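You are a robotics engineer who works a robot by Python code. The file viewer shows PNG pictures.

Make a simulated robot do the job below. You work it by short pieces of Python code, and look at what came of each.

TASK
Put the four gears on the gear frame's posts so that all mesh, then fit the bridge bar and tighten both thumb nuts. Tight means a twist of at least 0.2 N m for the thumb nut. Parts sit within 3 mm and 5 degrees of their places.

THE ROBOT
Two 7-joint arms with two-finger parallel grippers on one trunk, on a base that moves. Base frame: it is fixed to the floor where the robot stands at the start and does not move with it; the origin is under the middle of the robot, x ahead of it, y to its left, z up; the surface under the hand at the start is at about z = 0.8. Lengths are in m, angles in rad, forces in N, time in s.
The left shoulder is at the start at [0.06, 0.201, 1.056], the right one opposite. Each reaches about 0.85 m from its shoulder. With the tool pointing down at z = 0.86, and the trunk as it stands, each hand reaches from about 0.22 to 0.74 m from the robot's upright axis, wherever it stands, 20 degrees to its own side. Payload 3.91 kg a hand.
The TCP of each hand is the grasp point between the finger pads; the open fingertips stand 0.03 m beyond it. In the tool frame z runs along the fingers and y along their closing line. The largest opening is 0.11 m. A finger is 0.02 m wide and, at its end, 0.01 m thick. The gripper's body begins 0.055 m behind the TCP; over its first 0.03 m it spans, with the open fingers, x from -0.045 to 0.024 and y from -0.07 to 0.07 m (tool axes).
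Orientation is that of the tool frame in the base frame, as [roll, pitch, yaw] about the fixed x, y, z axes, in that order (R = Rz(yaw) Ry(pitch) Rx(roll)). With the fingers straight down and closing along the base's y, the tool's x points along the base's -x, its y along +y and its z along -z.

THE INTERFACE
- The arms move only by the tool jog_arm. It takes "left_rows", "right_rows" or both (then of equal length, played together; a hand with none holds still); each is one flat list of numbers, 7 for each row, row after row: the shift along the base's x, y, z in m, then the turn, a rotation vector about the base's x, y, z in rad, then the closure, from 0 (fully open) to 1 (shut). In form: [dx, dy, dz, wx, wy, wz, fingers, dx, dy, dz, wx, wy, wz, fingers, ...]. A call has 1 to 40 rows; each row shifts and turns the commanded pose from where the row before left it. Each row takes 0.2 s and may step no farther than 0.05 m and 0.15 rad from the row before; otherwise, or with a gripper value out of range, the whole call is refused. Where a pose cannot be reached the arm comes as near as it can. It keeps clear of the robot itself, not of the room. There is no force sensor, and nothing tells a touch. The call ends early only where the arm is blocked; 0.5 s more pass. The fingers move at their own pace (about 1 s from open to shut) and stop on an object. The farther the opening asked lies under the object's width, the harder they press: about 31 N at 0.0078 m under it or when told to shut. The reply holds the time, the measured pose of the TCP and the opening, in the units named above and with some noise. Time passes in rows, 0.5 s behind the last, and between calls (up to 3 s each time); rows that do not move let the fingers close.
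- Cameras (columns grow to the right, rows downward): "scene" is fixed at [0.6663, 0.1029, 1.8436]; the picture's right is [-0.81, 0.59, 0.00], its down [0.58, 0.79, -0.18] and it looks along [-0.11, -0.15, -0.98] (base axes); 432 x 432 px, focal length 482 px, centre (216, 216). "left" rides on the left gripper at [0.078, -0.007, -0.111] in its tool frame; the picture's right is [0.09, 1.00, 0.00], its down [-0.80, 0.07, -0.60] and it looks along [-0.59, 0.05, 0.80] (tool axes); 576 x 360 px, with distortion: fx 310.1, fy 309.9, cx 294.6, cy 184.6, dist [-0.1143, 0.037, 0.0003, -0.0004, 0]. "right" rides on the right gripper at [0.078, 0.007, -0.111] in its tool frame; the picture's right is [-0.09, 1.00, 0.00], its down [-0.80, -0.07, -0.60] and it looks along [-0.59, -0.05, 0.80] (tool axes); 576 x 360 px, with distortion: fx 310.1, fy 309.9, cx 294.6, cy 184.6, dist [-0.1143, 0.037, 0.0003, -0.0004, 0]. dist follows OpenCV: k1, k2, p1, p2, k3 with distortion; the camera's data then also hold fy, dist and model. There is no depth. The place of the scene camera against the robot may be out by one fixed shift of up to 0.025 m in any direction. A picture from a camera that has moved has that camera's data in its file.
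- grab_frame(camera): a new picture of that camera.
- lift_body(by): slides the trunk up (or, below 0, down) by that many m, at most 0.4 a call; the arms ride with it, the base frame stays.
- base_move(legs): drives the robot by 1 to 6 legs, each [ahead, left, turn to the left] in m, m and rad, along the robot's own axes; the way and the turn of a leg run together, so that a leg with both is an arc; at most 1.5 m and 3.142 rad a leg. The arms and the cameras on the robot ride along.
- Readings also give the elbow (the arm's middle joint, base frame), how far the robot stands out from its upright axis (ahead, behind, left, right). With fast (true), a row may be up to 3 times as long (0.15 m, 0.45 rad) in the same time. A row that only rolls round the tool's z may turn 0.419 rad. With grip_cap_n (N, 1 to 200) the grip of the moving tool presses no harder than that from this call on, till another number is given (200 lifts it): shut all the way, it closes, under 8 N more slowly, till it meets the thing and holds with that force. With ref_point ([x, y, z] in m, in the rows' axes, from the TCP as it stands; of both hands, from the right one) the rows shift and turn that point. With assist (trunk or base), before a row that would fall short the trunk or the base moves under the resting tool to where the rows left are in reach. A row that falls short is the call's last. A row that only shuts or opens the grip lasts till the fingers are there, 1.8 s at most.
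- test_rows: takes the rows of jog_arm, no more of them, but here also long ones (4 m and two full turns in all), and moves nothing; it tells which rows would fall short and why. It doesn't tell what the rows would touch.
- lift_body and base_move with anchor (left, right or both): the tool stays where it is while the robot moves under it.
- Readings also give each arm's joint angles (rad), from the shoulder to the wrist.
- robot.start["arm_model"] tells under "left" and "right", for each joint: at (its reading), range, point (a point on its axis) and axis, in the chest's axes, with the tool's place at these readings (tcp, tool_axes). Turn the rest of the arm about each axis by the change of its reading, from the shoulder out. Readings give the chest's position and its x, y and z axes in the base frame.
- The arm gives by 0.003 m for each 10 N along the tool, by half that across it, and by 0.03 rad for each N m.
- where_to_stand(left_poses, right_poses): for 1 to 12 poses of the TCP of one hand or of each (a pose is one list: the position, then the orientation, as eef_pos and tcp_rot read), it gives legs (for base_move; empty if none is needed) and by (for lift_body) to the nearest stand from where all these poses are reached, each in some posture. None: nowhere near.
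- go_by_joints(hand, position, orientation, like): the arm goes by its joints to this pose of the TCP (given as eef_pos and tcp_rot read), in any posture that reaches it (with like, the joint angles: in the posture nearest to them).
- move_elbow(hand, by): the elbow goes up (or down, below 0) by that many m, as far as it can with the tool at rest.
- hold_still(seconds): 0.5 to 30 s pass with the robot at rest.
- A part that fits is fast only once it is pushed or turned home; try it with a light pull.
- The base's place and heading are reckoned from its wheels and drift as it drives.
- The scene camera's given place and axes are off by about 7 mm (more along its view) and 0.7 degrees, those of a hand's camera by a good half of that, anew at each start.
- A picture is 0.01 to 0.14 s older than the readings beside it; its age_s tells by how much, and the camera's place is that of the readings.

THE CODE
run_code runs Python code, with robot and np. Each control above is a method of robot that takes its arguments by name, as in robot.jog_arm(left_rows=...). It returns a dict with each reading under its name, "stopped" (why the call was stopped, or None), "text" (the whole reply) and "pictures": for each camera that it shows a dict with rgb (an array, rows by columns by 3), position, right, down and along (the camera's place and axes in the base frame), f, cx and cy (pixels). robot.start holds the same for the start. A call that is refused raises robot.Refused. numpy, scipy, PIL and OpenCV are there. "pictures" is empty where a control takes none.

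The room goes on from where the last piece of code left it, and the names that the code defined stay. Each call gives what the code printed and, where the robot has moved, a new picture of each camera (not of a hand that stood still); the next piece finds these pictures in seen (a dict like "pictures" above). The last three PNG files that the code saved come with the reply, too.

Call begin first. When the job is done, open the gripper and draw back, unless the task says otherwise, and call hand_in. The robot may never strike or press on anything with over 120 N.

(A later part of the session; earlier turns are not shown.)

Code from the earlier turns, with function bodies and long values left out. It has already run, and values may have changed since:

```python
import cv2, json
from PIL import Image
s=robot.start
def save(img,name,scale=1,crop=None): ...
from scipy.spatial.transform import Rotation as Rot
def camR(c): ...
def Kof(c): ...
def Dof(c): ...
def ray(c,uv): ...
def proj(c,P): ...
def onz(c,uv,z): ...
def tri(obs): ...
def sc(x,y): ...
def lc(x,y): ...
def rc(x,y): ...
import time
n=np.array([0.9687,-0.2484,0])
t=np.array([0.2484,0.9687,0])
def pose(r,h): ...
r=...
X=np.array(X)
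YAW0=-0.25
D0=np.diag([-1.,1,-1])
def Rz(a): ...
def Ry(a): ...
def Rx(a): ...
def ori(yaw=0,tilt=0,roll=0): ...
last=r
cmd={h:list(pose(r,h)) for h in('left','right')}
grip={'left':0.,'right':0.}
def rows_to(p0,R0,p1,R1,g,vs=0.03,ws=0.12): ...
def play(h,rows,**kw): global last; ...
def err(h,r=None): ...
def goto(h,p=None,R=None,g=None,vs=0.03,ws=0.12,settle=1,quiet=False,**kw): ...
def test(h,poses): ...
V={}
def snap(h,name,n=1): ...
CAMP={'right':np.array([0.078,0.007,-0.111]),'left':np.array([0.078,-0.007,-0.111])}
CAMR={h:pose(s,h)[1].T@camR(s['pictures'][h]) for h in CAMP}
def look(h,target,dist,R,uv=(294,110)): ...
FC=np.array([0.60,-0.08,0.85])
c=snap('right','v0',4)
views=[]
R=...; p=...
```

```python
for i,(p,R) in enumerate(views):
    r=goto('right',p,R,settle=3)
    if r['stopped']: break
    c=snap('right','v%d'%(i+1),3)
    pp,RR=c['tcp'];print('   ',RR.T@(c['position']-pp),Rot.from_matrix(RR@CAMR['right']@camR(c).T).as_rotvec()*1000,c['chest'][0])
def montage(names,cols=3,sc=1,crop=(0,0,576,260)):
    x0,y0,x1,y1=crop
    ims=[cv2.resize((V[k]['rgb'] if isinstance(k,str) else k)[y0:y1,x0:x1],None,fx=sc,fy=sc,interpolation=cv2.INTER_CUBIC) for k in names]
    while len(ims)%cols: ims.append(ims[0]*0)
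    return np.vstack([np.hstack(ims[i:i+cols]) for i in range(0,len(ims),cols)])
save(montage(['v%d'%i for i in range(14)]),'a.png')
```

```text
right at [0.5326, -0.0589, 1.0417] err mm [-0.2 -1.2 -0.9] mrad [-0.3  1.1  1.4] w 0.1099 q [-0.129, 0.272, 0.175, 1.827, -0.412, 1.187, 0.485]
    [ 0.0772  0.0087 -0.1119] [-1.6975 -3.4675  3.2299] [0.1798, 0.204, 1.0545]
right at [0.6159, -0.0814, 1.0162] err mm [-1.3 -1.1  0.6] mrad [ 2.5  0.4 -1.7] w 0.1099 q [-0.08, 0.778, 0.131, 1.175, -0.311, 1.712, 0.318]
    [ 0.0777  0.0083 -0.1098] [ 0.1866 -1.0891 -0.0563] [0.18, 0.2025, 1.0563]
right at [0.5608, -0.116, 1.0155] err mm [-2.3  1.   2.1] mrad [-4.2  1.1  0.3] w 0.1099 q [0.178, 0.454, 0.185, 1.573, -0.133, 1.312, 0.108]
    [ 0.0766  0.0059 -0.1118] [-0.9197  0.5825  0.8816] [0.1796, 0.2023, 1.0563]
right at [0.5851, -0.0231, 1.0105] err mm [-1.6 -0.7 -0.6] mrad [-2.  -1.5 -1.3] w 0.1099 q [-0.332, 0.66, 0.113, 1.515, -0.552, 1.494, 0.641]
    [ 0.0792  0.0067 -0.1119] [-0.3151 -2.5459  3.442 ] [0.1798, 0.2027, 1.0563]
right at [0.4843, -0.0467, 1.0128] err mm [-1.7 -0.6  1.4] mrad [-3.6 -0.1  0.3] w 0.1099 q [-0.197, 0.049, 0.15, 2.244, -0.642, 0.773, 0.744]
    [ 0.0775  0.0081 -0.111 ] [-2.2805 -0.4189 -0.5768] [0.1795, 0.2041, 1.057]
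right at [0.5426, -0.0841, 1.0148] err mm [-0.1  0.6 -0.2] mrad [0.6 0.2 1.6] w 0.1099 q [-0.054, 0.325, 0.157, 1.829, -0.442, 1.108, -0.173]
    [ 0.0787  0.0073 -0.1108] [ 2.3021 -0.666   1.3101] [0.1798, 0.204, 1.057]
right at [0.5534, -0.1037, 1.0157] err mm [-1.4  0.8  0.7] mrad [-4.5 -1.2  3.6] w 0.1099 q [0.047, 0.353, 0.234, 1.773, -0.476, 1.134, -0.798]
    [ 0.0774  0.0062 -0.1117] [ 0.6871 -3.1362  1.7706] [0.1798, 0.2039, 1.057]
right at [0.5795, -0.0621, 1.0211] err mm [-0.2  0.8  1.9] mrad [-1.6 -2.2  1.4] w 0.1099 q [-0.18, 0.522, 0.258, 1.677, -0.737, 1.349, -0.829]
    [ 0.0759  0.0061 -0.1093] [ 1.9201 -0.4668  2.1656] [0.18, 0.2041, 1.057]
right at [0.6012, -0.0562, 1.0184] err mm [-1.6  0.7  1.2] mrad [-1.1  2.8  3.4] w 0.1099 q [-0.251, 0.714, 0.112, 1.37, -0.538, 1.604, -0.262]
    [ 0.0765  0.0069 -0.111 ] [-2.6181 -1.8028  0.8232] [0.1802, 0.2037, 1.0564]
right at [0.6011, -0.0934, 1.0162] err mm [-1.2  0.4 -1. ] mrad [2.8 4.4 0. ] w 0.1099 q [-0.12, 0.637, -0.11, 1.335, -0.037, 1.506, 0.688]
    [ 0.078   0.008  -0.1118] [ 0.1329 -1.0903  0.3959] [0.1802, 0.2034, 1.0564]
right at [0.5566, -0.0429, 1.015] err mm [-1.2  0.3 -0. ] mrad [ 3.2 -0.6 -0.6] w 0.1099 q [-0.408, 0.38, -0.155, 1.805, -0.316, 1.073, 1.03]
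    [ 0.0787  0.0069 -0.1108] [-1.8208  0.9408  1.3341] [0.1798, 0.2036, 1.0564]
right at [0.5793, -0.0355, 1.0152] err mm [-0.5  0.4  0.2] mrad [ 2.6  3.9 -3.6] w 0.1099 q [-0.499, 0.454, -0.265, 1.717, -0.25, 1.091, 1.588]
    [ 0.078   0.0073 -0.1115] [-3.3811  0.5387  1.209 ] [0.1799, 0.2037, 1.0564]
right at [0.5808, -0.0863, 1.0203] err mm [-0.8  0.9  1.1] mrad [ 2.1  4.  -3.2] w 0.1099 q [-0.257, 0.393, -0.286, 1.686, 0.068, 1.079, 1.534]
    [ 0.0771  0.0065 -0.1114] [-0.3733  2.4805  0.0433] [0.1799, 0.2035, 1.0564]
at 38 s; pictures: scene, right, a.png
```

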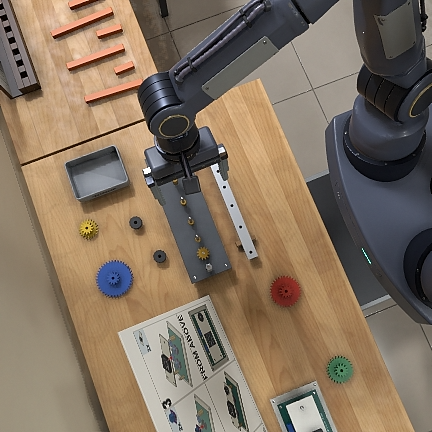

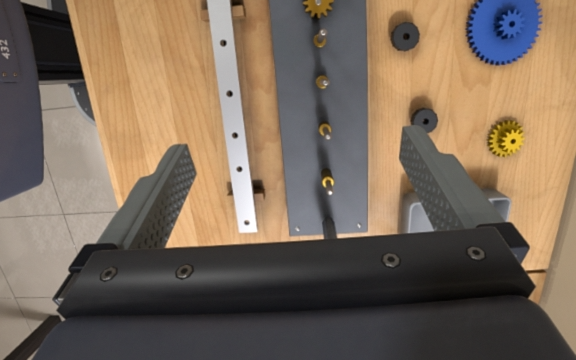

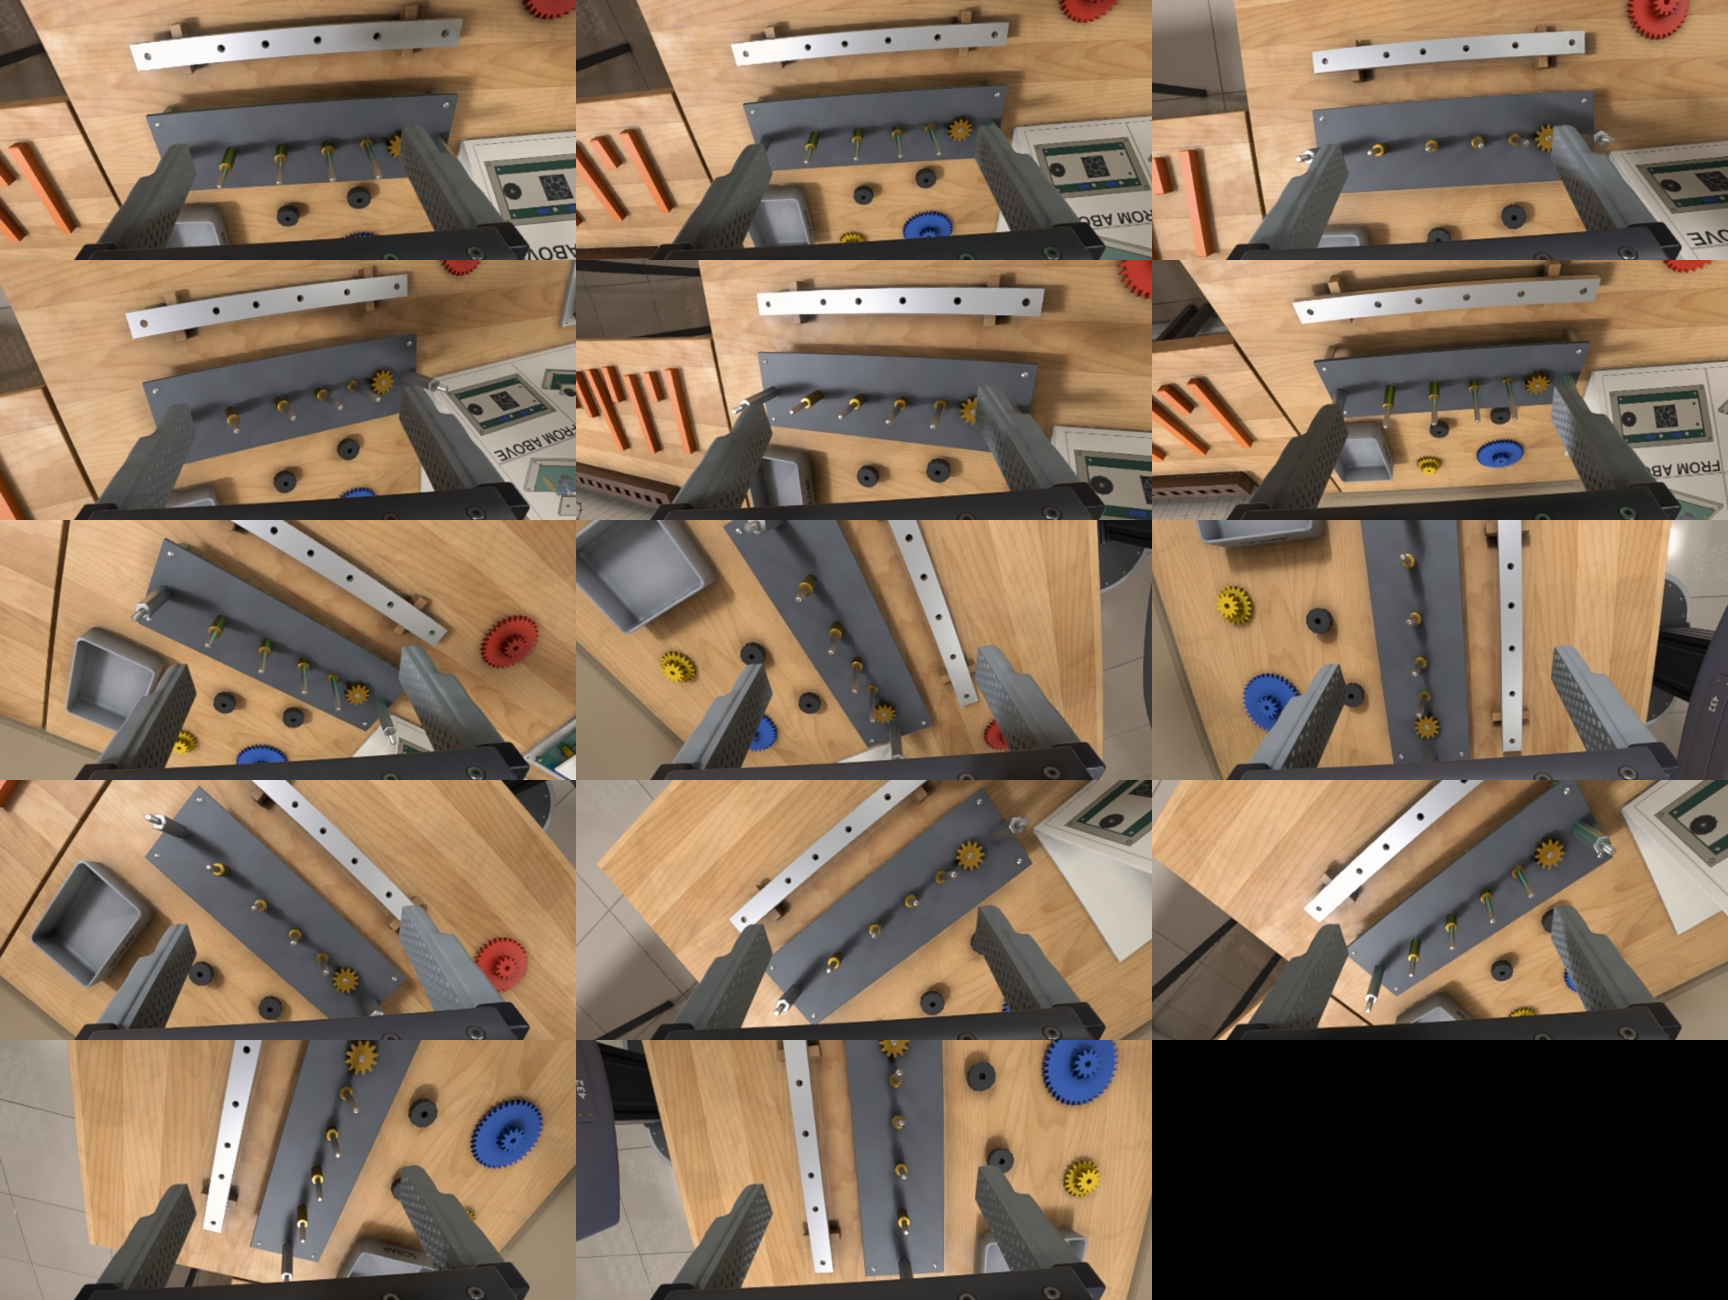

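```python
names=['v%d'%i for i in range(14)]
Rs=Rot.from_matrix([V[k]['cmd'][1].T@camR(V[k]) for k in names]).mean().as_matrix()
for k in names:
    c=V[k];p,R=c['cmd']
    Rt=camR(c)@Rs.T; pt=c['position']-Rt@CAMP['right']
    print(k,'cam-implied - cmd',np.round((pt-p)*1000,1),np.round(Rot.from_matrix(Rt@R.T).as_rotvec()*1000,1),' read - cmd',np.round((c['tcp'][0]-p)*1000,1),np.round(Rot.from_matrix(c['tcp'][1]@R.T).as_rotvec()*1000,1))
print(Rs,CAMR['right'])
F={'h0':tri([(V['v0'],(147.5,56)),(V['v2'],(173,61)),(V['v13'],(247,222)),(V['v10'],(168,139))]),
'h5':tri([(V['v0'],(445,33)),(V['v2'],(420,42)),(V['v8'],(360,221)),(V['v6'],(431,112))]),
'nutL':tri([(V['v0'],(359,200)),(V['v2'],(362,218)),(V['v13'],(406,37)),(V['v6'],(294,199))])}
print(F)
```

```text
v0 cam-implied - cmd [-1.2  0.7  0.1] [1.  0.  0.6]  read - cmd [-2.7  0.8 -1.2] [-0.3  1.1  1.4]
v1 cam-implied - cmd [ 0.9  0.2 -0.1] [ 1.   1.7 -0.8]  read - cmd [-0.2 -1.2 -0.9] [-0.3  1.1  1.4]
v2 cam-implied - cmd [-0.9  0.2 -0.5] [ 2.4 -1.6 -0.9]  read - cmd [-1.3 -1.1  0.6] [ 2.5  0.4 -1.7]
v3 cam-implied - cmd [-0.7 -0.5  2.5] [-3.6 -2.6 -0.5]  read - cmd [-2.3  1.   2.1] [-4.2  1.1  0.3]
v4 cam-implied - cmd [-2.7 -0.5  0.5] [-1.6 -1.6 -3. ]  read - cmd [-1.6 -0.7 -0.6] [-2.  -1.5 -1.3]
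v5 cam-implied - cmd [-0.6  0.6  1.7] [-1.9 -2.5  2. ]  read - cmd [-1.7 -0.6  1.4] [-3.6 -0.1  0.3]
v6 cam-implied - cmd [-0.7  0.6 -0.3] [-0.4 -1.7  1.3]  read - cmd [-0.1  0.6 -0.2] [0.6 0.2 1.6]
v7 cam-implied - cmd [-0.6  1.   1.4] [-2.6  0.6  2.9]  read - cmd [-1.4  0.8  0.7] [-4.5 -1.2  3.6]
v8 cam-implied - cmd [ 1.   2.2 -0.3] [-0.5 -1.7  0.1]  read - cmd [-0.2  0.8  1.9] [-1.6 -2.2  1.4]
v9 cam-implied - cmd [-0.3  1.9  0.7] [3.7 2.6 3.4]  read - cmd [-1.6  0.7  1.2] [-1.1  2.8  3.4]
v10 cam-implied - cmd [-0.   0.6 -0.2] [1.  3.  0.4]  read - cmd [-1.2  0.4 -1. ] [2.8 4.4 0. ]
v11 cam-implied - cmd [-1.5  0.7 -0.1] [ 3.1 -3.8 -0.9]  read - cmd [-1.2  0.3 -0. ] [ 3.2 -0.6 -0.6]
v12 cam-implied - cmd [-0.   0.5  0.6] [ 3.1  2.7 -3.7]  read - cmd [-0.5  0.4  0.2] [ 2.6  3.9 -3.6]
v13 cam-implied - cmd [-1.1 -0.2  1.3] [-0.6  1.6 -2.4]  read - cmd [-0.8  0.9  1.1] [ 2.1  4.  -3.2]
[[-0.0874 -0.8017 -0.5913]
 [ 0.9962 -0.0696 -0.053 ]
 [ 0.0013 -0.5937  0.8047]] [[-0.0864 -0.8    -0.5937]
 [ 0.9962 -0.069  -0.052 ]
 [ 0.0006 -0.596   0.803 ]]
{'h0': (array([ 0.4872, -0.1767,  0.8286]), [array([-0.7,  0.3]), array([-1.6, -1. ]), array([ 1.5, -1.5]), array([-0.1, -0.9])]), 'h5': (array([0.5526, 0.0679, 0.8252]), [array([ 0.3, -0.8]), array([ 0.7, -0.7]), array([-0.7, -1.8]), array([0.7, 1.1])]), 'nutL': (array([ 0.7079, -0.0418,  0.821 ]), [array([-0.9, -0.5]), array([-1., -2.]), array([ 1.3, -2.7]), array([-1. ,  0.9])])}
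at 38 s; pictures: none, as the robot has not moved
```

```python
from scipy import ndimage as ndi
CAMR['right']=Rs
def prior(c):
    # fused TCP pose from command, reading and camera data
    h=c['h'];Rt=camR(c)@CAMR[h].T; pt=c['position']-Rt@CAMP[h]
    p=0.3*pt+0.45*c['tcp'][0]+0.25*(c['cmd'][0]+OFF[h])
    R=Rot.from_matrix([Rt,c['tcp'][1],c['cmd'][1]]).mean([.4,.4,.2]).as_matrix()
    return p,R
OFF={'right':np.array([-0.0009,0.0004,0.0005]),'left':np.zeros(3)}
HE={h:[CAMP[h].copy(),CAMR[h].copy()] for h in CAMP}
def mk(c,pos,Rc):
    d={k:c[k] for k in('f','cx','cy','fy','dist','rgb','h','w') if k in c}; d['position']=pos; d['right'],d['down'],d['along']=Rc.T; return d
def camfrom(c,p,R):
    a,b=HE[c['h']]; return mk(c,p+R@a,R@b)
def tcpof(cc):
    a,b=HE[cc['h']]; R=camR(cc)@b.T; return cc['position']-R@a,R
def gmask(c):
    m=np.ones((360,576),np.uint8)
    if c['h']=='scene': return np.ones((432,432),np.uint8)
    cc=mk(c,HE[c['h']][0],HE[c['h']][1]); w=c['w']/2
    for sg in(-1,1):
        P=[[x,sg*y,z] for z,ym in((0.034,0.014),(0.0,0.024),(-0.045,0.03)) for x in(-.016,.016) for y in(w-.004,w+ym)]
        cv2.fillConvexPoly(m,cv2.convexHull(proj(cc,P).astype(np.int32)),0)
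    poly=np.array([[0,290],[45,290],[70,238],[510,214],[545,270],[576,300],[576,360],[0,360]]) if c['h']=='right' else np.array([[0,250],[30,205],[80,208],[520,238],[550,290],[576,300],[576,360],[0,360]])
    cv2.fillPoly(m,[poly.astype(np.int32)],0); m[:2]=0;m[:,:2]=0;m[:,-2:]=0
    return m
def ortho(cc,cen,half,res,img=None,ax=(None,None),interp=cv2.INTER_CUBIC):
    # picture of the level plane through cen: up = ahead (n), right = -t
    hx,hy=(half,half) if np.isscalar(half) else half
    u=np.arange(-round(hx/res),round(hx/res)+1)*res; v=np.arange(-round(hy/res),round(hy/res)+1)*res
    U,W=np.meshgrid(u,v); P=np.array(cen)-U[...,None]*t-W[...,None]*n
    uv=proj(cc,P.reshape(-1,3)).reshape(U.shape+(2,)).astype(np.float32)
    q=(P-cc['position'])@camR(cc); uv[(q[...,2]<0.01)|(np.hypot(q[...,0],q[...,1])>1.5*q[...,2])]=-100
    return cv2.remap(cc['rgb'] if img is None else img,uv[...,0],uv[...,1],interp)
n=Rz(YAW0)[:,0];t=Rz(YAW0)[:,1]
def W2(a,b,z): return a*n+b*t+np.array([0,0,z])
def NT(P): P=np.array(P); return np.stack([P@n,P@t,P[...,2]],-1)
C={k:camfrom(V[k],*prior(V[k])) for k in names}
ZT=0.80
CEN=W2(0.62,0.15,ZT)
ims=[]
for k in ['v1','v2','v8','v10']:
    o=ortho(C[k],CEN,(0.4,0.28),0.001); m=ortho(C[k],CEN,(0.4,0.28),0.001,gmask(V[k]),interp=cv2.INTER_NEAREST)
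    ims.append((o*(0.4+0.6*m[...,None])).astype(np.uint8))
save(np.vstack([np.hstack(ims[:2]),np.hstack(ims[2:])]),'a.png')
```

```text
at 38 s; pictures: a.png
```

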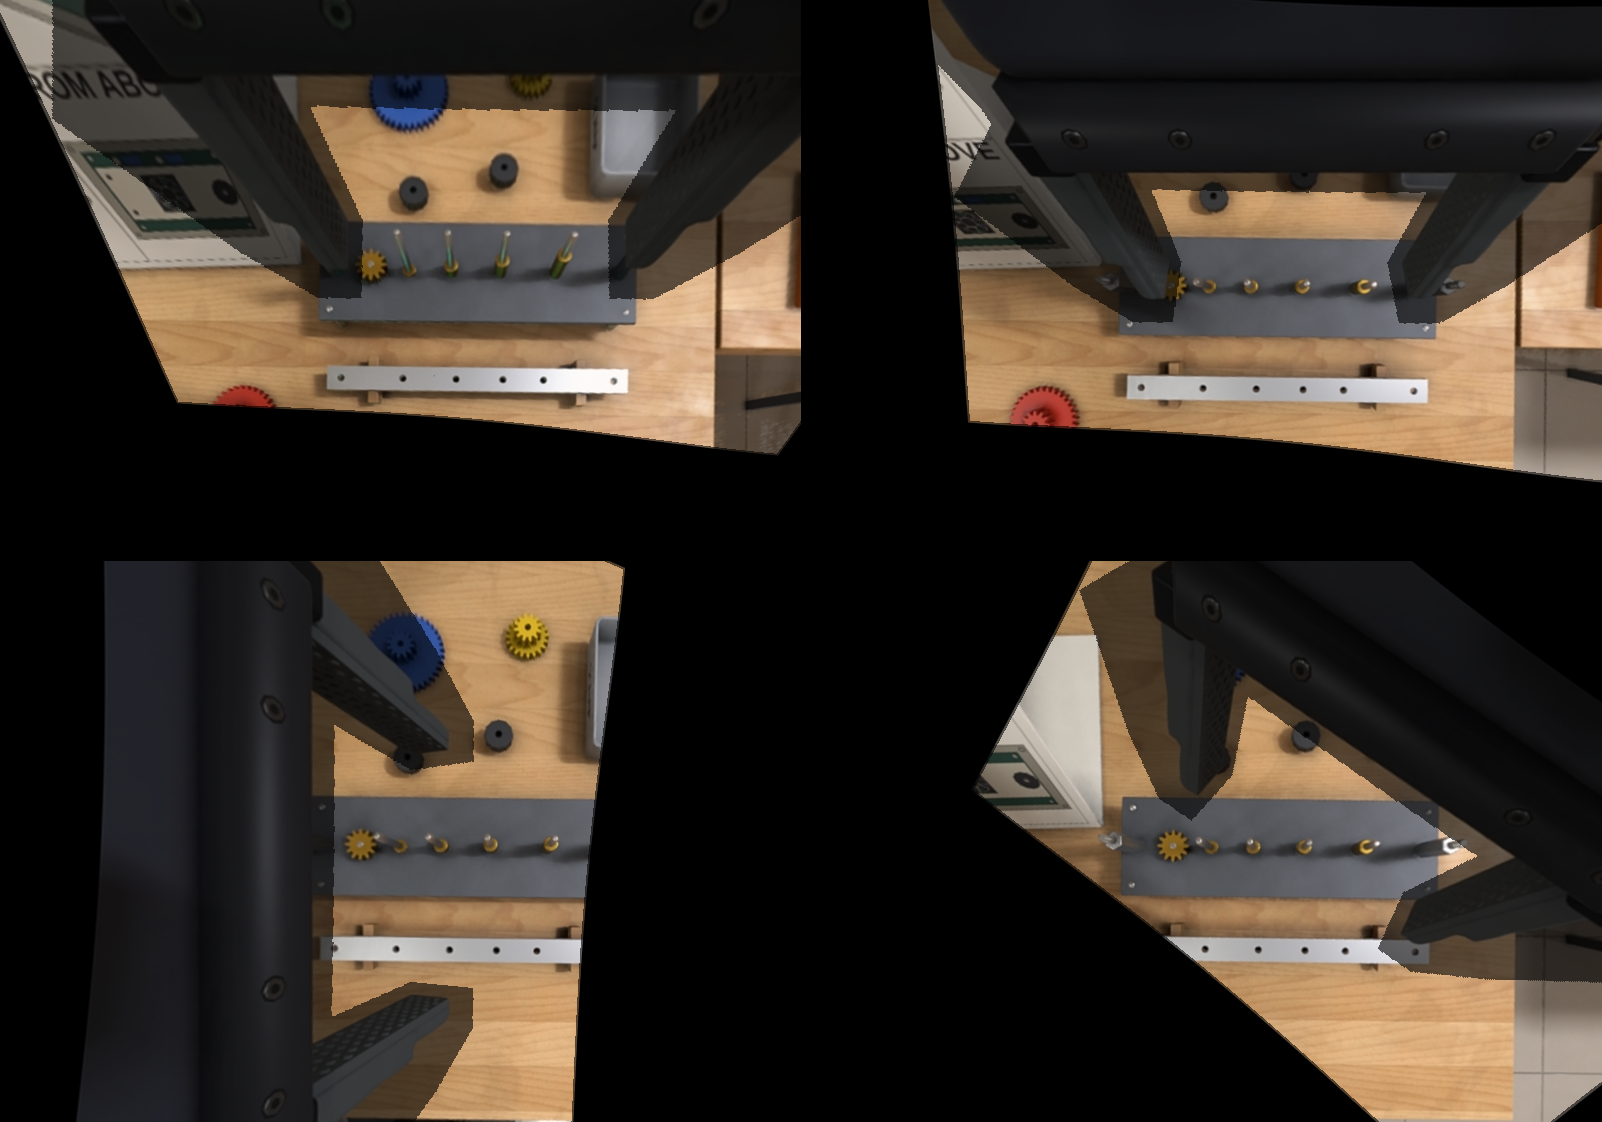

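```python
from PIL import ImageDraw
def gridded(o,cen,half,res,step=0.02):
    im=Image.fromarray(o.copy());d=ImageDraw.Draw(im);H,Wd=o.shape[:2];c=NT(cen)
    hx,hy=(half,half) if np.isscalar(half) else half
    for b in np.arange(np.ceil((c[1]-hx)/step)*step,c[1]+hx,step):
        x=(Wd-1)/2-(b-c[1])/res; d.line([x,0,x,8],fill=(255,0,255)); d.text((x-12,9),'%d'%round(b*1000),fill=(255,0,255))
    for a in np.arange(np.ceil((c[0]-hy)/step)*step,c[0]+hy,step):
        y=(H-1)/2-(a-c[0])/res; d.line([0,y,8,y],fill=(255,0,255)); d.text((10,y-5),'%d'%round(a*1000),fill=(255,0,255))
    return np.array(im)
cen=W2(0.575,0.065,0.836)
save(np.vstack([gridded(ortho(C[k],cen,(0.17,0.09),0.00025),cen,(0.17,0.09),0.00025) for k in ['v2','v10']]),'a.png')
print(NT(F['h0'][0]),NT(F['h5'][0]))
```

```text
[ 0.5158 -0.0507  0.8286] [0.5186 0.2025 0.8252]
at 38 s; pictures: a.png
```

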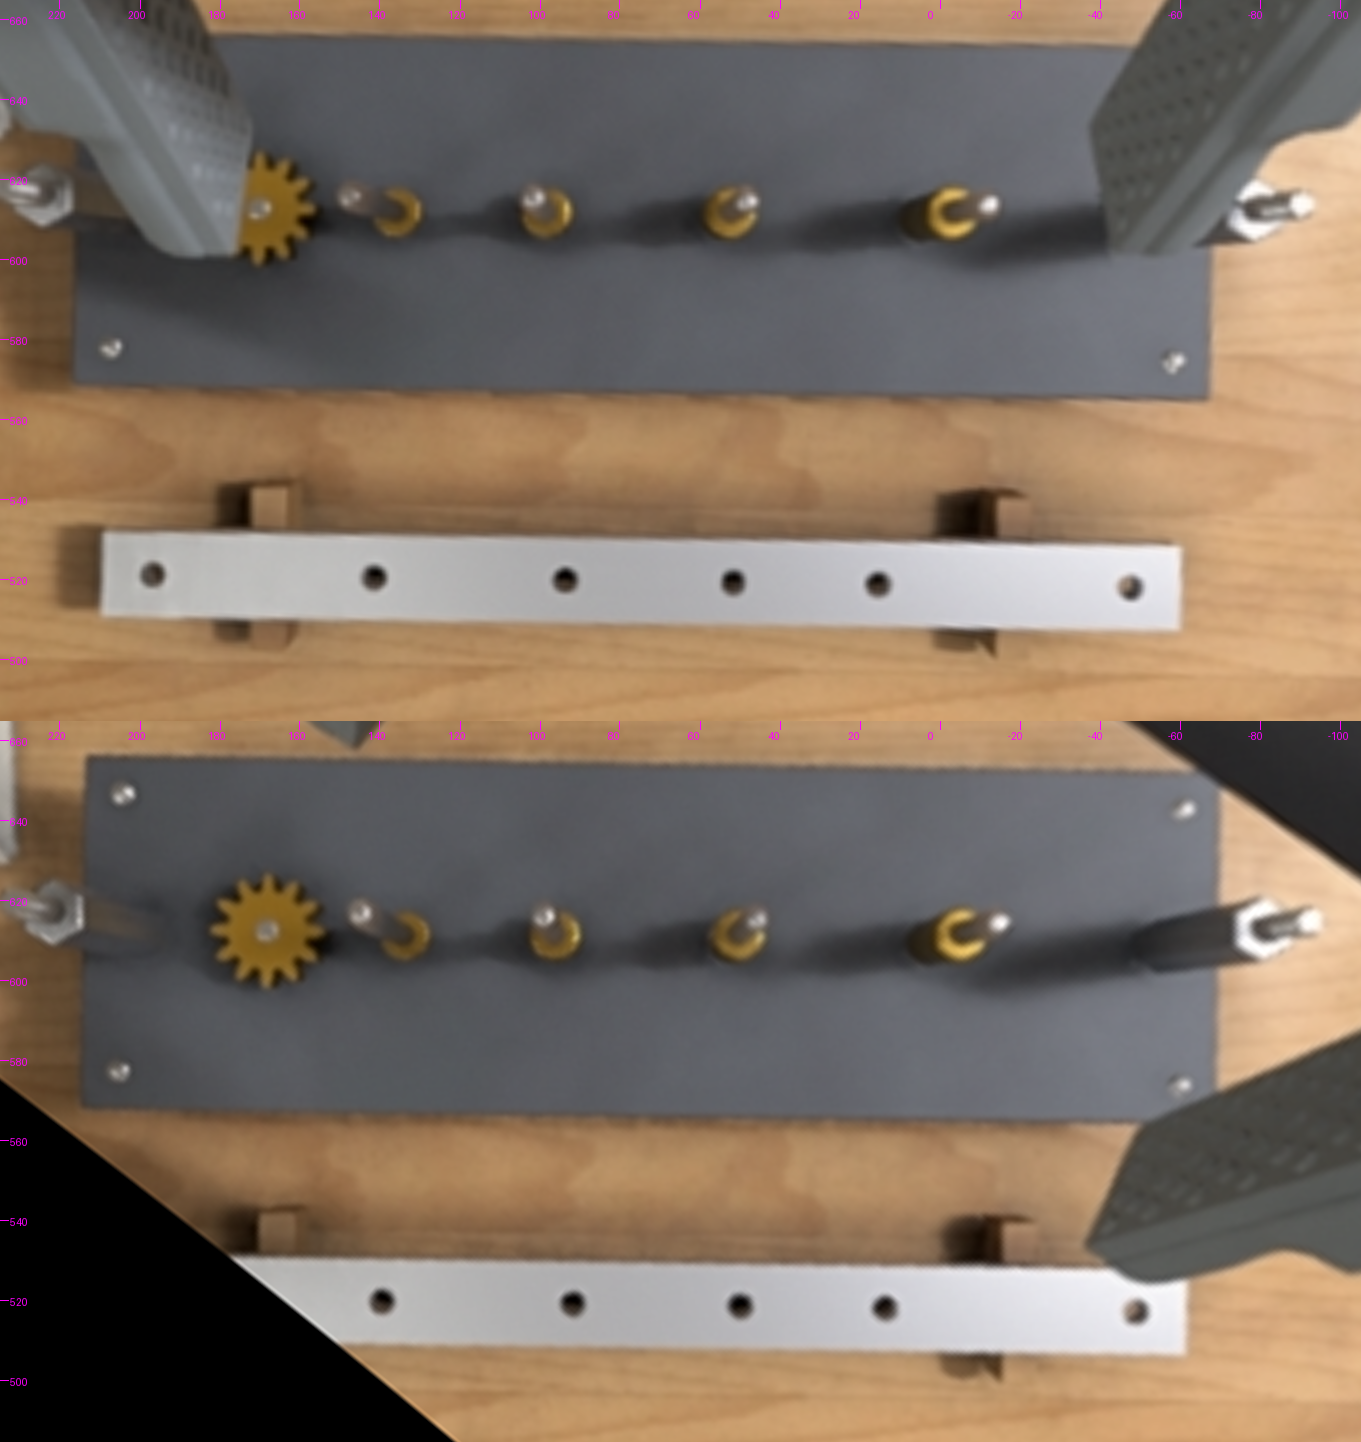

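```python
def chan(c,kind):
    key='_'+kind
    if key not in c:
        im=c['rgb'].astype(np.float32)
        if kind=='gray': g=im.mean(2)
        elif kind=='r': g=im[...,0]
        elif kind=='g': g=im[...,1]
        elif kind=='b': g=im[...,2]
        elif kind=='rb': g=im[...,0]-im[...,2]
        elif kind=='rg': g=im[...,0]-im[...,1]
        elif kind=='gr': g=im[...,1]-im[...,0]
        elif kind=='br': g=im[...,2]-im[...,0]
        c[key]=ndi.spline_filter(g,3)
    return c[key]
def edge_search(c,cc,P,N,kind,pol,rng,ming=6,mask=None):
    # P points on the edge, N: (tangent, outward) 3D; pol=+1: brighter outside
    T,O=N
    uv=proj(cc,P);tv=proj(cc,P+T*1e-4)-uv;ov=proj(cc,P+O*1e-4)-uv
    nv=np.c_[-tv[:,1],tv[:,0]];nv/=np.linalg.norm(nv,axis=1)[:,None]+1e-12;nv*=np.sign((nv*ov).sum(1))[:,None]
    sft=np.arange(-rng-.5,rng+.51,.25)
    pts=uv[:,None]+nv[:,None]*sft[None,:,None]
    prof=ndi.map_coordinates(chan(c,kind),[pts[...,1],pts[...,0]],order=3,prefilter=False,mode='nearest')
    g=(prof[:,4:]-prof[:,:-4]); g=g*pol if pol else np.abs(g); ss=sft[2:-2]
    i=np.argmax(g,1); ok=(i>0)&(i<len(ss)-1); i=np.clip(i,1,len(ss)-2); ar=np.arange(len(i))
    a,b,d=g[ar,i-1],g[ar,i],g[ar,i+1]; off=ss[i]+.25*.5*(a-d)/(a-2*b+d-1e-9)
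    ok&=b>ming
    H,Wd=c['rgb'].shape[:2]
    q=(P-cc['position'])@camR(cc)
    ok&=(uv[:,0]>3)&(uv[:,0]<Wd-4)&(uv[:,1]>3)&(uv[:,1]<H-4)&(q[:,2]>0.02)&(np.hypot(q[:,0],q[:,1])<1.5*q[:,2])
    if mask is None:
        if '_m' not in c: c['_m']=gmask(c)
        mask=c['_m']
    ok&=mask[np.clip(uv[:,1].round().astype(int),0,H-1),np.clip(uv[:,0].round().astype(int),0,Wd-1)]>0
    return ok,uv+nv*off[:,None],nv,b
Z=np.array([0,0,1.])
def axes(yaw): return Rz(YAW0+yaw)[:,0],Rz(YAW0+yaw)[:,1]
def rect_edges(name,cen,yaw,L,Wd,th,cam,kind,pol,step=0.004,bias=None):
    a,b=axes(yaw);out=[]
    for j,(o,tt,d,l) in enumerate([(a,b,Wd/2,L),(-a,b,Wd/2,L),(b,a,L/2,Wd),(-b,a,L/2,Wd)]):
        ss=np.linspace(-1,1,step[j//2])*(l/2-0.003)
        P=cen+o*d+ss[:,None]*tt
        if th and (cam-cen)@o>d: P=P-Z*th
        out.append((name+str(j),P,np.tile(tt,(len(P),1)),np.tile(o,(len(P),1)),kind,pol,bias))
    return out
def circ(name,cen,r,kind,pol,N=16,bias=None):
    an=np.arange(N)*2*np.pi/N;O=np.c_[np.cos(an),np.sin(an),0*an];T=np.c_[-np.sin(an),np.cos(an),0*an]
    return [(name,cen+r*O,T,O,kind,pol,bias)]
M=dict(pa=.6105,pb=.073,pz=.836,pyaw=-.0123,pL=.284,pW=.0875,pth=.003,pbias=0,ba=.518,bb=.076,bz=.828,byaw=-.0123,bL=.278,bW=.022,bbias=0,hr=.0033,hbias=0,
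       h0=-.1262,h1=-.0615,h2=-.024,h3=.0192,h4=.0685,h5=.1262)
def model(M,cam):
    f=rect_edges('plate',W2(M['pa'],M['pb'],M['pz']),M['pyaw'],M['pL'],M['pW'],M['pth'],cam,'r',1,(60,20),'pbias')
    bc=W2(M['ba'],M['bb'],M['bz'])
    f+=rect_edges('bar',bc,M['byaw'],M['bL'],M['bW'],0,cam,'b',-1,(60,6),'bbias')
    for i in range(6): f+=circ('h%d'%i,bc+axes(M['byaw'])[1]*M['h%d'%i],M['hr'],'b',1,12,'hbias')
    return f
def measure(c,cc,feats,rng):
    obs={}
    for name,P,T,O,kind,pol,bias in feats:
        ok,uv,nv,g=edge_search(c,cc,P,(T,O),kind,pol,min(rng,2.5) if name[0]=='h' else rng)
        if ok.sum()>=3: obs[name]=(ok,uv[ok],nv[ok])
    return obs
def resid(cc,feats,obs,M):
    Ps=[];U=[];Nn=[];B=[]
    for name,P,T,O,kind,pol,bias in feats:
        if name in obs:
            ok,uv,nv=obs[name];Ps.append(P[ok]);U.append(uv);Nn.append(nv);B.append(np.full(len(uv),M.get(bias,0.)))
    if not Ps: return np.zeros(0)
    return ((proj(cc,np.vstack(Ps))-np.vstack(U))*np.vstack(Nn)).sum(1)+np.concatenate(B)
def rob(r,s): return np.sign(r)*np.sqrt(np.log1p((r/s)**2))*s
def dpose(p,R,x): return p+x[:3]*1e-3,Rot.from_rotvec(x[3:6]*1e-3).as_matrix()@R
DX={}
def BA(names,model,M,free,hands,rng,rs=0.4,sig=0.35,mprior={}):
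    PR={k:prior(V[k]) for k in names}
    for k in names: DX.setdefault(k,np.zeros(6))
    HE0={h:list(HE[h]) for h in hands}
    OB={}
    for k in names:
        cc=camfrom(V[k],*dpose(*PR[k],DX[k])); OB[k]=measure(V[k],cc,model(M,cc['position']),rng)
    nh=6*len(hands);nf=len(free)
    def unpack(x):
        M2=dict(M)
        for i,f in enumerate(free): M2[f]=M[f]+x[nh+i]*(0.1 if f.endswith('bias') else 1e-3)
        for i,h in enumerate(hands): HE[h]=list(dpose(*HE0[h],x[6*i:6*i+6]))
        return M2
    def one(j,x,M2):
        k=names[j];d=x[nh+nf+6*j:nh+nf+6*j+6];cc=camfrom(V[k],*dpose(*PR[k],d))
        return np.r_[resid(cc,model(M2,cc['position']),OB[k],M2),d/np.array([.55]*3+[1.4]*3)]
    x=np.r_[np.zeros(nh+nf),np.concatenate([DX[k] for k in names])]
    for it in range(5):
        M2=unpack(x);r0=[one(j,x,M2) for j in range(len(names))];ix=np.cumsum([0]+[len(a) for a in r0]);J=np.zeros((ix[-1],len(x)))
        for i in range(len(x)):
            x2=x.copy();x2[i]+=1e-2;M3=unpack(x2)
            for j in (range(len(names)) if i<nh+nf else [(i-nh-nf)//6]): J[ix[j]:ix[j+1],i]=(one(j,x2,M3)-r0[j])/1e-2
        r=np.concatenate(r0);isp=np.zeros(len(r),bool)
        for e in ix[1:]: isp[e-6:e]=True
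        dx=np.zeros(len(x))
        Pm=np.zeros(len(x));Pm[:nh+nf]=1/10**2;x0=np.zeros(len(x))
        for i,f in enumerate(free):
            if f in mprior: u=(0.1 if f.endswith('bias') else 1e-3);Pm[nh+i]=(u/mprior[f][1])**2;x0[nh+i]=(mprior[f][0]-M[f])/u
        for q in range(8):
            rr=r+J@dx;w=np.where(isp,1,1/(1+(rr/rs)**2)/sig**2)
            Hs=J.T@(J*w[:,None])+np.diag(Pm);dx=-np.linalg.solve(Hs,J.T@(w*r)+Pm*(x-x0))
        x=x+dx
        if np.abs(dx).max()<0.03: break
    M.update(unpack(x));sd=np.sqrt(np.diag(np.linalg.inv(Hs)))
    for j,k in enumerate(names): DX[k]=x[nh+nf+6*j:nh+nf+6*j+6];C[k]=camfrom(V[k],*dpose(*PR[k],DX[k]))
    rr=(r+J@dx)[~isp];print('n',len(rr),'median |r|',np.median(abs(rr)).round(3),'>0.7:',(abs(rr)>.7).mean().round(3))
    return sd[:nh],dict(zip(free,sd[nh:nh+nf]))
t0=time.time()
f1=['pa','pb','pz','pyaw','pL','pW','ba','bb','bz','byaw','bL','bW']
BA(names,model,M,f1,['right'],5,rs=1.5,sig=1)
BA(names,model,M,f1+['h%d'%i for i in range(6)],['right'],3,rs=.7,sig=.6)
for i in range(2): sd=BA(names,model,M,list(M),['right'],2)
print({k:round(v*1000,2) for k,v in M.items()});print(sd);print(HE['right'][0],Rot.from_matrix(HE['right'][1]@CAMR['right'].T).as_rotvec())
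print(np.array([DX[k] for k in names]).round(1),time.time()-t0)
```

```text
n 3523 median |r| 0.147 >0.7: 0.096
n 3751 median |r| 0.106 >0.7: 0.023
n 3797 median |r| 0.1 >0.7: 0.013
n 3799 median |r| 0.101 >0.7: 0.011
{'pa': np.float64(608.41), 'pb': np.float64(74.86), 'pz': np.float64(833.89), 'pyaw': np.float64(-13.16), 'pL': np.float64(286.29), 'pW': np.float64(89.67), 'pth': np.float64(1.89), 'pbias': np.float64(201.7), 'ba': np.float64(514.27), 'bb': np.float64(74.9), 'bz': np.float64(823.23), 'byaw': np.float64(-13.15), 'bL': np.float64(280.54), 'bW': np.float64(22.23), 'bbias': np.float64(-30.44), 'hr': np.float64(3.25), 'hbias': np.float64(-198.7), 'h0': np.float64(-127.05), 'h1': np.float64(-61.58), 'h2': np.float64(-23.82), 'h3': np.float64(19.84), 'h4': np.float64(69.55), 'h5': np.float64(127.16)}
(array([1.2833, 0.3889, 2.9589, 0.7659, 0.8188, 2.2679]), {'pa': np.float64(0.38349949350480533), 'pb': np.float64(0.251432068046593), 'pz': np.float64(0.729164347594225), 'pyaw': np.float64(2.246301320096414), 'pL': np.float64(2.962177562012341), 'pW': np.float64(0.9745654439244729), 'pth': np.float64(0.23125481526300673), 'pbias': np.float64(1.618250887205964), 'ba': np.float64(0.6959414415621616), 'bb': np.float64(0.2766757697649275), 'bz': np.float64(0.7221868604891669), 'byaw': np.float64(2.2634753163911685), 'bL': np.float64(2.8920790555155462), 'bW': np.float64(0.29918230641475585), 'bbias': np.float64(1.0054869239428932), 'hr': np.float64(0.11383482137443036), 'hbias': np.float64(1.115412260038035), 'h0': np.float64(1.3069026302863866), 'h1': np.float64(0.6365292112599222), 'h2': np.float64(0.25526703356134506), 'h3': np.float64(0.21684563020758882), 'h4': np.float64(0.7183185354942454), 'h5': np.float64(1.3083501940168474)})
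[ 0.0815  0.0073 -0.1095] [-0.0011 -0.0044 -0.0002]
[[-0.6 -0.5  0.   0.3  1.2 -1. ]
 [-0.   0.5  0.3 -0.3 -0.6 -0. ]
 [-0.3 -0.   0.  -1.1 -0.6  0.2]
 [ 0.9 -0.1  0.3 -0.3 -0.6 -0.4]
 [-0.2 -0.   0.3 -0.   0.2 -0.6]
 [-0.2 -0.3 -0.1 -0.1 -0.4 -0.1]
 [ 0.2  0.1 -0.3  0.5  0.2  1.4]
 [ 0.1  0.  -0.4  0.3  0.1  0.3]
 [-0.1  0.2 -0.3 -0.2  1.  -0.8]
 [ 0.3  0.1 -0.4 -0.2  0.5 -0.3]
 [-0.2  0.5  0.7  0.3 -0.3  0.9]
 [-0.  -0.  -0.4 -0.1  0.5  1.3]
 [ 0.1 -0.1 -0.   0.   1.4 -0.4]
 [ 0.1 -0.4  0.3 -0.4 -0.6 -1. ]] 6.4851179122924805
at 38 s; pictures: none, as the robot has not moved
```

```python
def tour(h,lst,prefix,i0=0):
    out=[]
    for i,(p,R) in enumerate(lst):
        tx=test(h,[(p,R)])
        if tx!='every row is in reach': print('skip',i,tx[:150]); continue
        r=goto(h,p,R,settle=3,quiet=True)
        if r['stopped']: break
        k=prefix+str(i0+i);snap(h,k,3);out.append(k);print(k,NT(r[h+'_eef_pos']),r[h+'_joint angles'])
    return out
G=W2(0.57,0.075,0.83)
lst=[]
for yaw,tilt,roll,dist,uv in [(-0.8,0.2,0,0.42,(294,90)),(0,0.3,0,0.50,(294,110)),(0,0.3,0,0.38,(130,70)),(0,0.3,0,0.40,(450,70)),(0,0.3,0,0.26,(294,90)),(0,0.7,0,0.34,(294,110)),(0,0.3,0.6,0.36,(294,90)),(0,0.3,-0.6,0.36,(294,90)),(0,-0.35,0,0.36,(294,70)),(0,0.1,0,0.46,(294,170)),(1.57,0,0,0.42,(294,110)),(1.57,0.5,0,0.40,(294,90)),(1.57,-0.25,0,0.40,(294,90)),(0.5,0.2,0,0.36,(294,90))]:
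    R=ori(yaw,tilt,roll);p=look('right',G,dist,R,uv);lst.append((p,R))
print(np.array([NT(p) for p,R in lst]))
assert min(p[2] for p,R in lst)>0.955
nn=tour('right',lst,'v',14);names+=nn
save(montage(nn,sc=0.8),'a.png')
```

```text
[[ 0.5723  0.0819  1.1215]
 [ 0.5629  0.0865  1.1982]
 [ 0.6325  0.2454  1.0363]
 [ 0.6046 -0.0923  1.0673]
 [ 0.6018  0.0764  0.9606]
 [ 0.6593  0.0806  1.0192]
 [ 0.587  -0.0502  1.0248]
 [ 0.5855  0.2078  1.0199]
 [ 0.4692  0.0778  1.0432]
 [ 0.4217  0.0917  1.1178]
 [ 0.5614 -0.0096  1.1059]
 [ 0.5642  0.1547  1.0898]
 [ 0.564  -0.0437  1.0744]
 [ 0.5721  0.0814  1.0621]]
v14 [0.569  0.082  1.1224] [-0.346, 0.37, -0.14, 1.422, -0.12, 1.531, 1.051]
v15 [0.5618 0.0874 1.1974] [-0.346, 0.475, 0.009, 1.094, -0.232, 1.976, 0.358]
v16 [0.6319 0.2472 1.0353] [-0.436, 0.939, 0.059, 0.972, -0.204, 1.663, 0.562]
v17 [ 0.6016 -0.0914  1.0671] [0.061, 0.538, -0.082, 1.192, -0.335, 1.676, -0.073]
v18 [0.6012 0.075  0.9616] [-0.159, 0.712, -0.024, 1.435, -0.281, 1.361, 0.3]
skip 5 right hand would fall short: row 1 (row 1: joint 6 at its end (1 is at the shoulder); short by 0.012 m and 0.07 rad; no clear posture reaches the last
v20 [ 0.5864 -0.0496  1.0247] [0.351, 0.55, 0.051, 1.325, 0.148, 1.583, -0.188]
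v21 [0.5831 0.2084 1.0194] [-0.611, 0.976, -0.016, 1.159, -0.562, 1.829, 0.654]
v22 [0.4688 0.078  1.0452] [-0.459, -0.058, -0.035, 2.239, -0.609, 0.86, 0.745]
v23 [0.422  0.0933 1.1185] [-0.494, 0.0, 0.0, 1.915, -0.253, 1.492, 0.569]
v24 [ 0.5602 -0.0088  1.1052] [-0.173, 0.225, -0.084, 1.58, -0.333, 1.382, -1.407]
v25 [0.5603 0.1552 1.0901] [-0.628, 0.604, -0.002, 1.466, -0.66, 1.641, -0.789]
v26 [ 0.564  -0.0418  1.0738] [0.075, 0.237, -0.075, 1.588, -0.086, 1.3, -1.696]
v27 [0.5729 0.0818 1.0618] [-0.435, 0.489, -0.206, 1.499, -0.29, 1.461, -0.15]
at 70 s; pictures: scene, right, a.png
```

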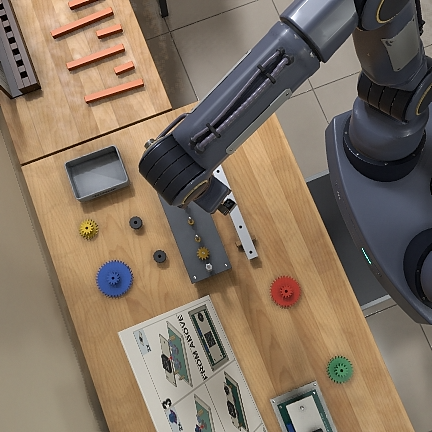

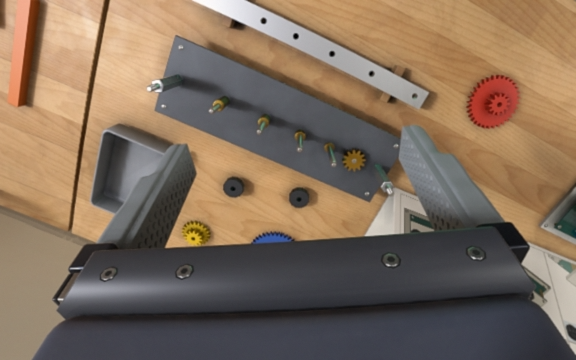

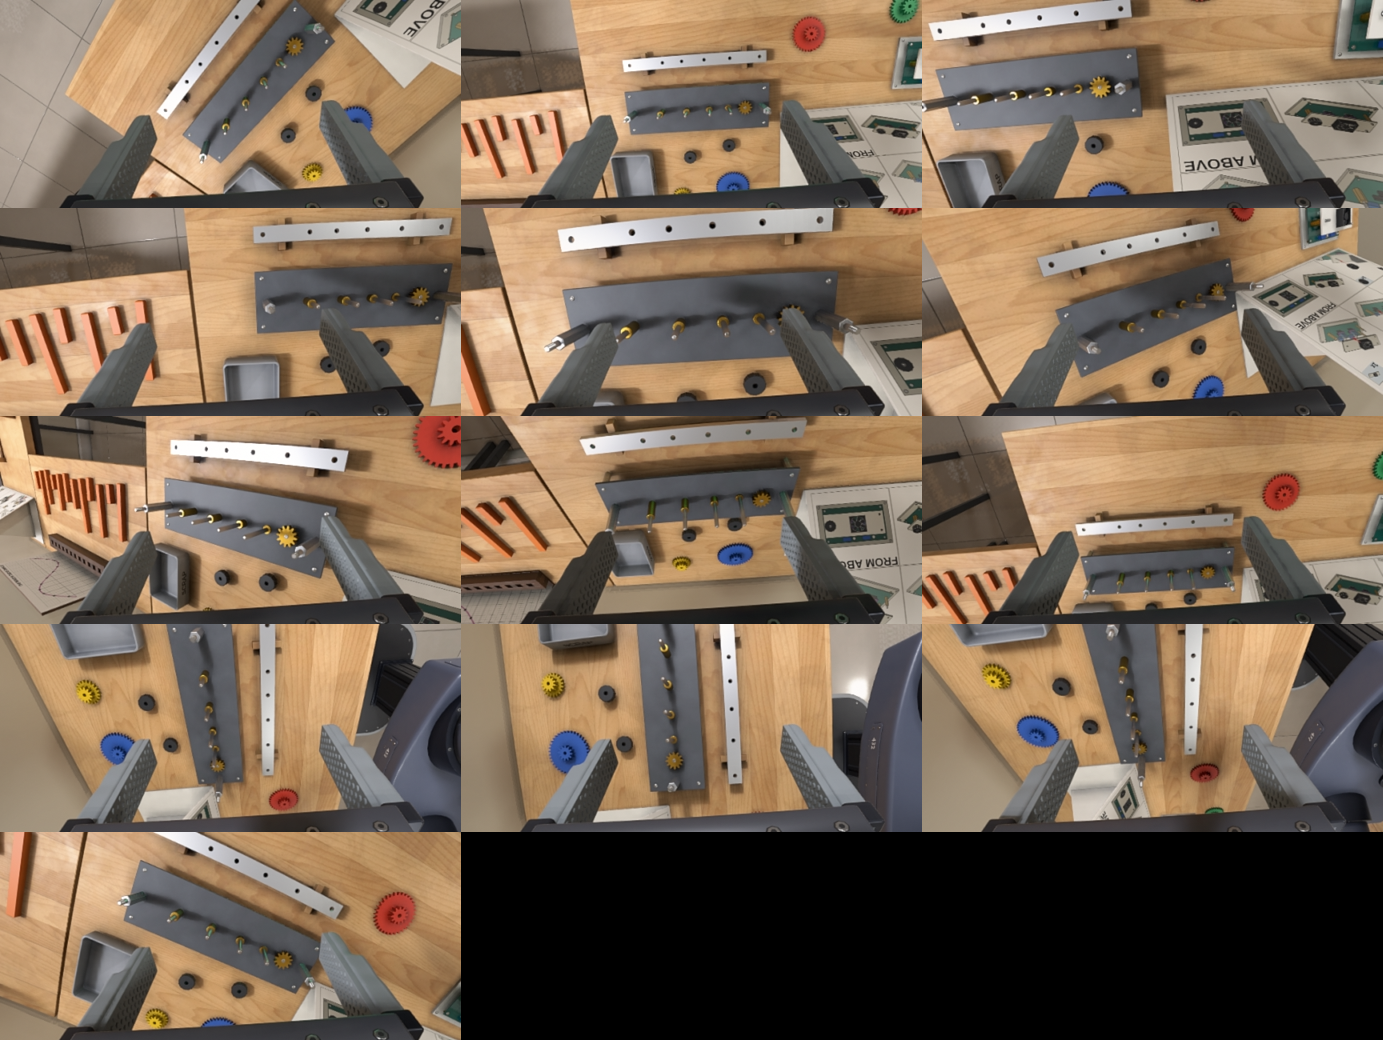

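```python
BA(names,model,M,f1,['right'],4,rs=1.2,sig=1)
BA(names,model,M,f1,['right'],3,rs=.7,sig=.6)
for i in range(2): sd=BA(names,model,M,list(M),['right'],2)
def showM(M,sd=None): print(', '.join('%s %.2f'%(k,v*(1 if k.endswith('bias') else 1000))+('±%.2f'%sd[k] if sd and k in sd else '') for k,v in M.items()))
showM(M,sd[1]);print(sd[0],HE['right'][0],Rot.from_matrix(HE['right'][1]@CAMR['right'].T).as_rotvec())
print(np.array([DX[k] for k in names]).round(1).T)
# how do the three pose sources compare with the adjusted pose?
E={'cmd':[],'read':[],'cam':[]}
for k in names:
    c=V[k];p,R=tcpof(C[k]);Rt=camR(c)@CAMR['right'].T
    for nm,(a,b) in {'cmd':c['cmd'],'read':c['tcp'],'cam':(c['position']-Rt@CAMP['right'],Rt)}.items():
        E[nm].append(np.r_[(a-p)*1000,Rot.from_matrix(b@R.T).as_rotvec()*1000])
for nm in E: print(nm,np.mean(E[nm],0).round(2),np.std(E[nm],0).round(2))
```

```text
n 7689 median |r| 0.115 >0.7: 0.037
n 7742 median |r| 0.107 >0.7: 0.029
n 7817 median |r| 0.103 >0.7: 0.019
n 7822 median |r| 0.103 >0.7: 0.018
pa 608.36±0.18, pb 74.83±0.18, pz 834.47±0.43, pyaw -13.09±1.18, pL 287.56±0.48, pW 89.87±0.20, pth 1.90±0.13, pbias 0.35±0.59, ba 513.72±0.20, bb 74.94±0.19, bz 823.71±0.42, byaw -13.21±1.18, bL 281.65±0.45, bW 21.92±0.09, bbias 0.19±0.39, hr 3.50±0.05, hbias -0.44±0.48, h0 -127.90±0.20, h1 -61.97±0.11, h2 -24.00±0.06, h3 19.91±0.06, h4 69.90±0.12, h5 127.83±0.20
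[0.3072 0.2399 0.6471 0.5006 0.5508 1.1965] [ 0.0827  0.0074 -0.1116] [-0.0006 -0.0053 -0.0002]
[[-0.5 -0.  -0.5  0.9 -0.3 -0.   0.2  0.  -0.3  0.1 -0.4  0.   0.   0.   0.6  0.1 -0.4  0.2  0.2  0.2 -0.2  0.  -0.3  0.3  0.9 -0.5 -0.3]
 [-0.5  0.5  0.1  0.  -0.1 -0.3  0.3  0.3  0.3  0.2  0.6 -0.1 -0.2 -0.4 -0.   0.2 -0.4  0.2 -0.   0.1  0.8 -0.4 -0.2 -0.1 -0.1 -0.1 -0.4]
 [-0.2  0.4 -0.1  0.2  0.1  0.1 -0.3 -0.5 -0.4 -0.5  0.6 -0.5 -0.1  0.1  0.1  0.2 -0.5 -0.1  0.6 -0.1  0.3 -0.1 -0.2  0.5 -0.1  0.2  0.2]
 [ 0.5 -0.2 -1.   0.3 -0.4  0.1  0.6  0.4 -0.3 -0.2  0.4 -0.1 -0.2 -0.5 -0.2  0.6  0.3 -1.1 -0.7 -1.5 -0.3  0.2  0.2  0.7  0.6  0.8 -0.5]
 [ 1.2 -0.5 -0.3 -0.6  0.3 -0.4  0.2  0.2  1.2  0.8 -0.3  0.2  1.3 -0.7 -1.  -0.5  1.4 -1.   1.1 -1.7  0.5  0.2  0.3 -1.  -0.4  0.3  0.5]
 [-1.1 -0.2  0.  -0.3 -1.  -0.2  1.4  0.3 -1.  -0.6  0.8  1.1 -0.5 -1.   0.8 -0.5 -0.3  0.7  0.3  2.1 -0.8 -0.5  0.2  1.4 -0.9  0.8 -2.1]]
cmd [ 0.91 -0.61 -0.38  0.49 -0.51 -0.14] [0.72 0.65 0.7  2.12 2.02 1.85]
read [-0.21 -0.03 -0.16 -0.46  0.66  0.51] [0.75 0.57 0.62 1.22 1.15 1.33]
cam [ 0.31  0.23  0.14  0.36 -0.53 -0.34] [0.67 0.59 0.42 0.92 1.05 0.95]
at 70 s; pictures: none, as the robot has not moved
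```

```python
M.update(pL=.288,pW=.090,bL=.282,bW=.022,h0=-.128,h1=-.062,h2=-.024,h3=.020,h4=.070,h5=.128)
FREE=['pa','pb','pz','pyaw','pth','pbias','ba','bb','bz','byaw','bbias','hr','hbias']
sd=BA(names,model,M,FREE,['right'],2);showM(M,sd[1])
def FP(s_,z,d=0):
    a,b=axes(M['pyaw']); return W2(M['pa'],M['pb'],z)+b*s_+a*d
lst=[]
for s_,tilt,dist in [(0.07,-0.35,0.2),(0.09,-0.65,0.2),(-0.09,-0.65,0.2),(-0.07,-0.35,0.2)]:
    R=ori(0,tilt,0);p=look('right',FP(s_,0.875),dist,R,(294,110));lst.append((p,R))
    print(NT(p),NT(p+R@CAMP['right']),NT(p+R@[0,0,.03]),test('right',[(p,R)]))
```

```text
n 7816 median |r| 0.102 >0.7: 0.018
pa 608.39±0.17, pb 74.83±0.18, pz 834.36±0.42, pyaw -13.10±1.18, pL 288.00, pW 90.00, pth 1.87±0.12, pbias 0.34±0.18, ba 513.64±0.17, bb 74.91±0.18, bz 823.66±0.41, byaw -13.27±1.18, bL 282.00, bW 22.00, bbias 0.16±0.07, hr 3.51±0.05, hbias -0.44±0.48, h0 -128.00, h1 -62.00, h2 -24.00, h3 20.00, h4 70.00, h5 128.00
[0.5847 0.1452 0.944 ] [0.4734 0.1522 1.0215] [0.595  0.1452 0.9158] every row is in reach
[0.5657 0.1652 0.9337] [0.4364 0.1722 0.9748] [0.5838 0.1652 0.9098] every row is in reach
[ 0.5633 -0.0148  0.9337] [ 0.4341 -0.0078  0.9748] [ 0.5815 -0.0148  0.9098] every row is in reach
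[0.5829 0.0052 0.944 ] [0.4716 0.0122 1.0215] [0.5932 0.0052 0.9158] every row is in reach
at 70 s; pictures: scene
```

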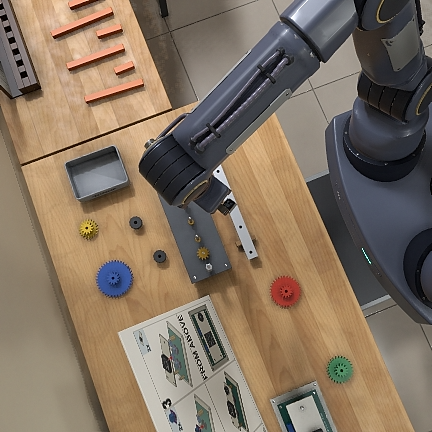

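```python
lst=[]
for s_,tilt,dist in [(0.085,-0.35,0.235),(0.085,-0.7,0.235),(-0.085,-0.7,0.235),(-0.085,-0.35,0.235)]:
    R=ori(0,tilt,0);p=look('right',FP(s_,0.875),dist,R,(294,110));lst.append((p,R))
    print(NT(p+R@[0,0,.03]))
goto('right',lst[0][0]+[0,0,0.04],lst[0][1])
nn=tour('right',lst,'s');names+=nn
goto('right',cmd['right'][0]+[0,0,0.04])
save(montage(nn,2,2.6,(130,20,460,200)),'a.png')
```

```text
[0.5714 0.1615 0.9415]
[0.5509 0.1615 0.9244]
[ 0.5487 -0.0085  0.9244]
[ 0.5692 -0.0085  0.9415]
right at [0.5818, 0.0178, 1.0114] err mm [-1.9  0.1  1.8] mrad [-0.   2.1 -0.8] w 0.1099 q [-0.768, 0.386, -0.337, 1.974, -0.536, 0.698, 0.803]
s0 [0.5586 0.16   0.9693] [-0.754, 0.471, -0.365, 2.03, -0.576, 0.555, 0.857]
s1 [0.5294 0.1617 0.9477] [-1.499, 0.916, -1.189, 2.353, -0.974, -0.201, 1.58]
s2 [ 0.5296 -0.0095  0.9463] [-1.063, 0.827, -1.546, 2.44, -1.145, -0.677, 1.134]
s3 [ 0.5567 -0.01    0.9696] [-1.065, 0.902, -1.597, 2.096, -2.058, -0.796, 2.073]
right at [0.5378, -0.1453, 1.0096] err mm [-1.6  1.2 -0. ] mrad [-2.   5.7 -1.8] w 0.1099 q [-1.15, 0.904, -1.728, 2.044, -2.159, -0.913, 2.164]
at 79 s; pictures: scene, right, a.png
```

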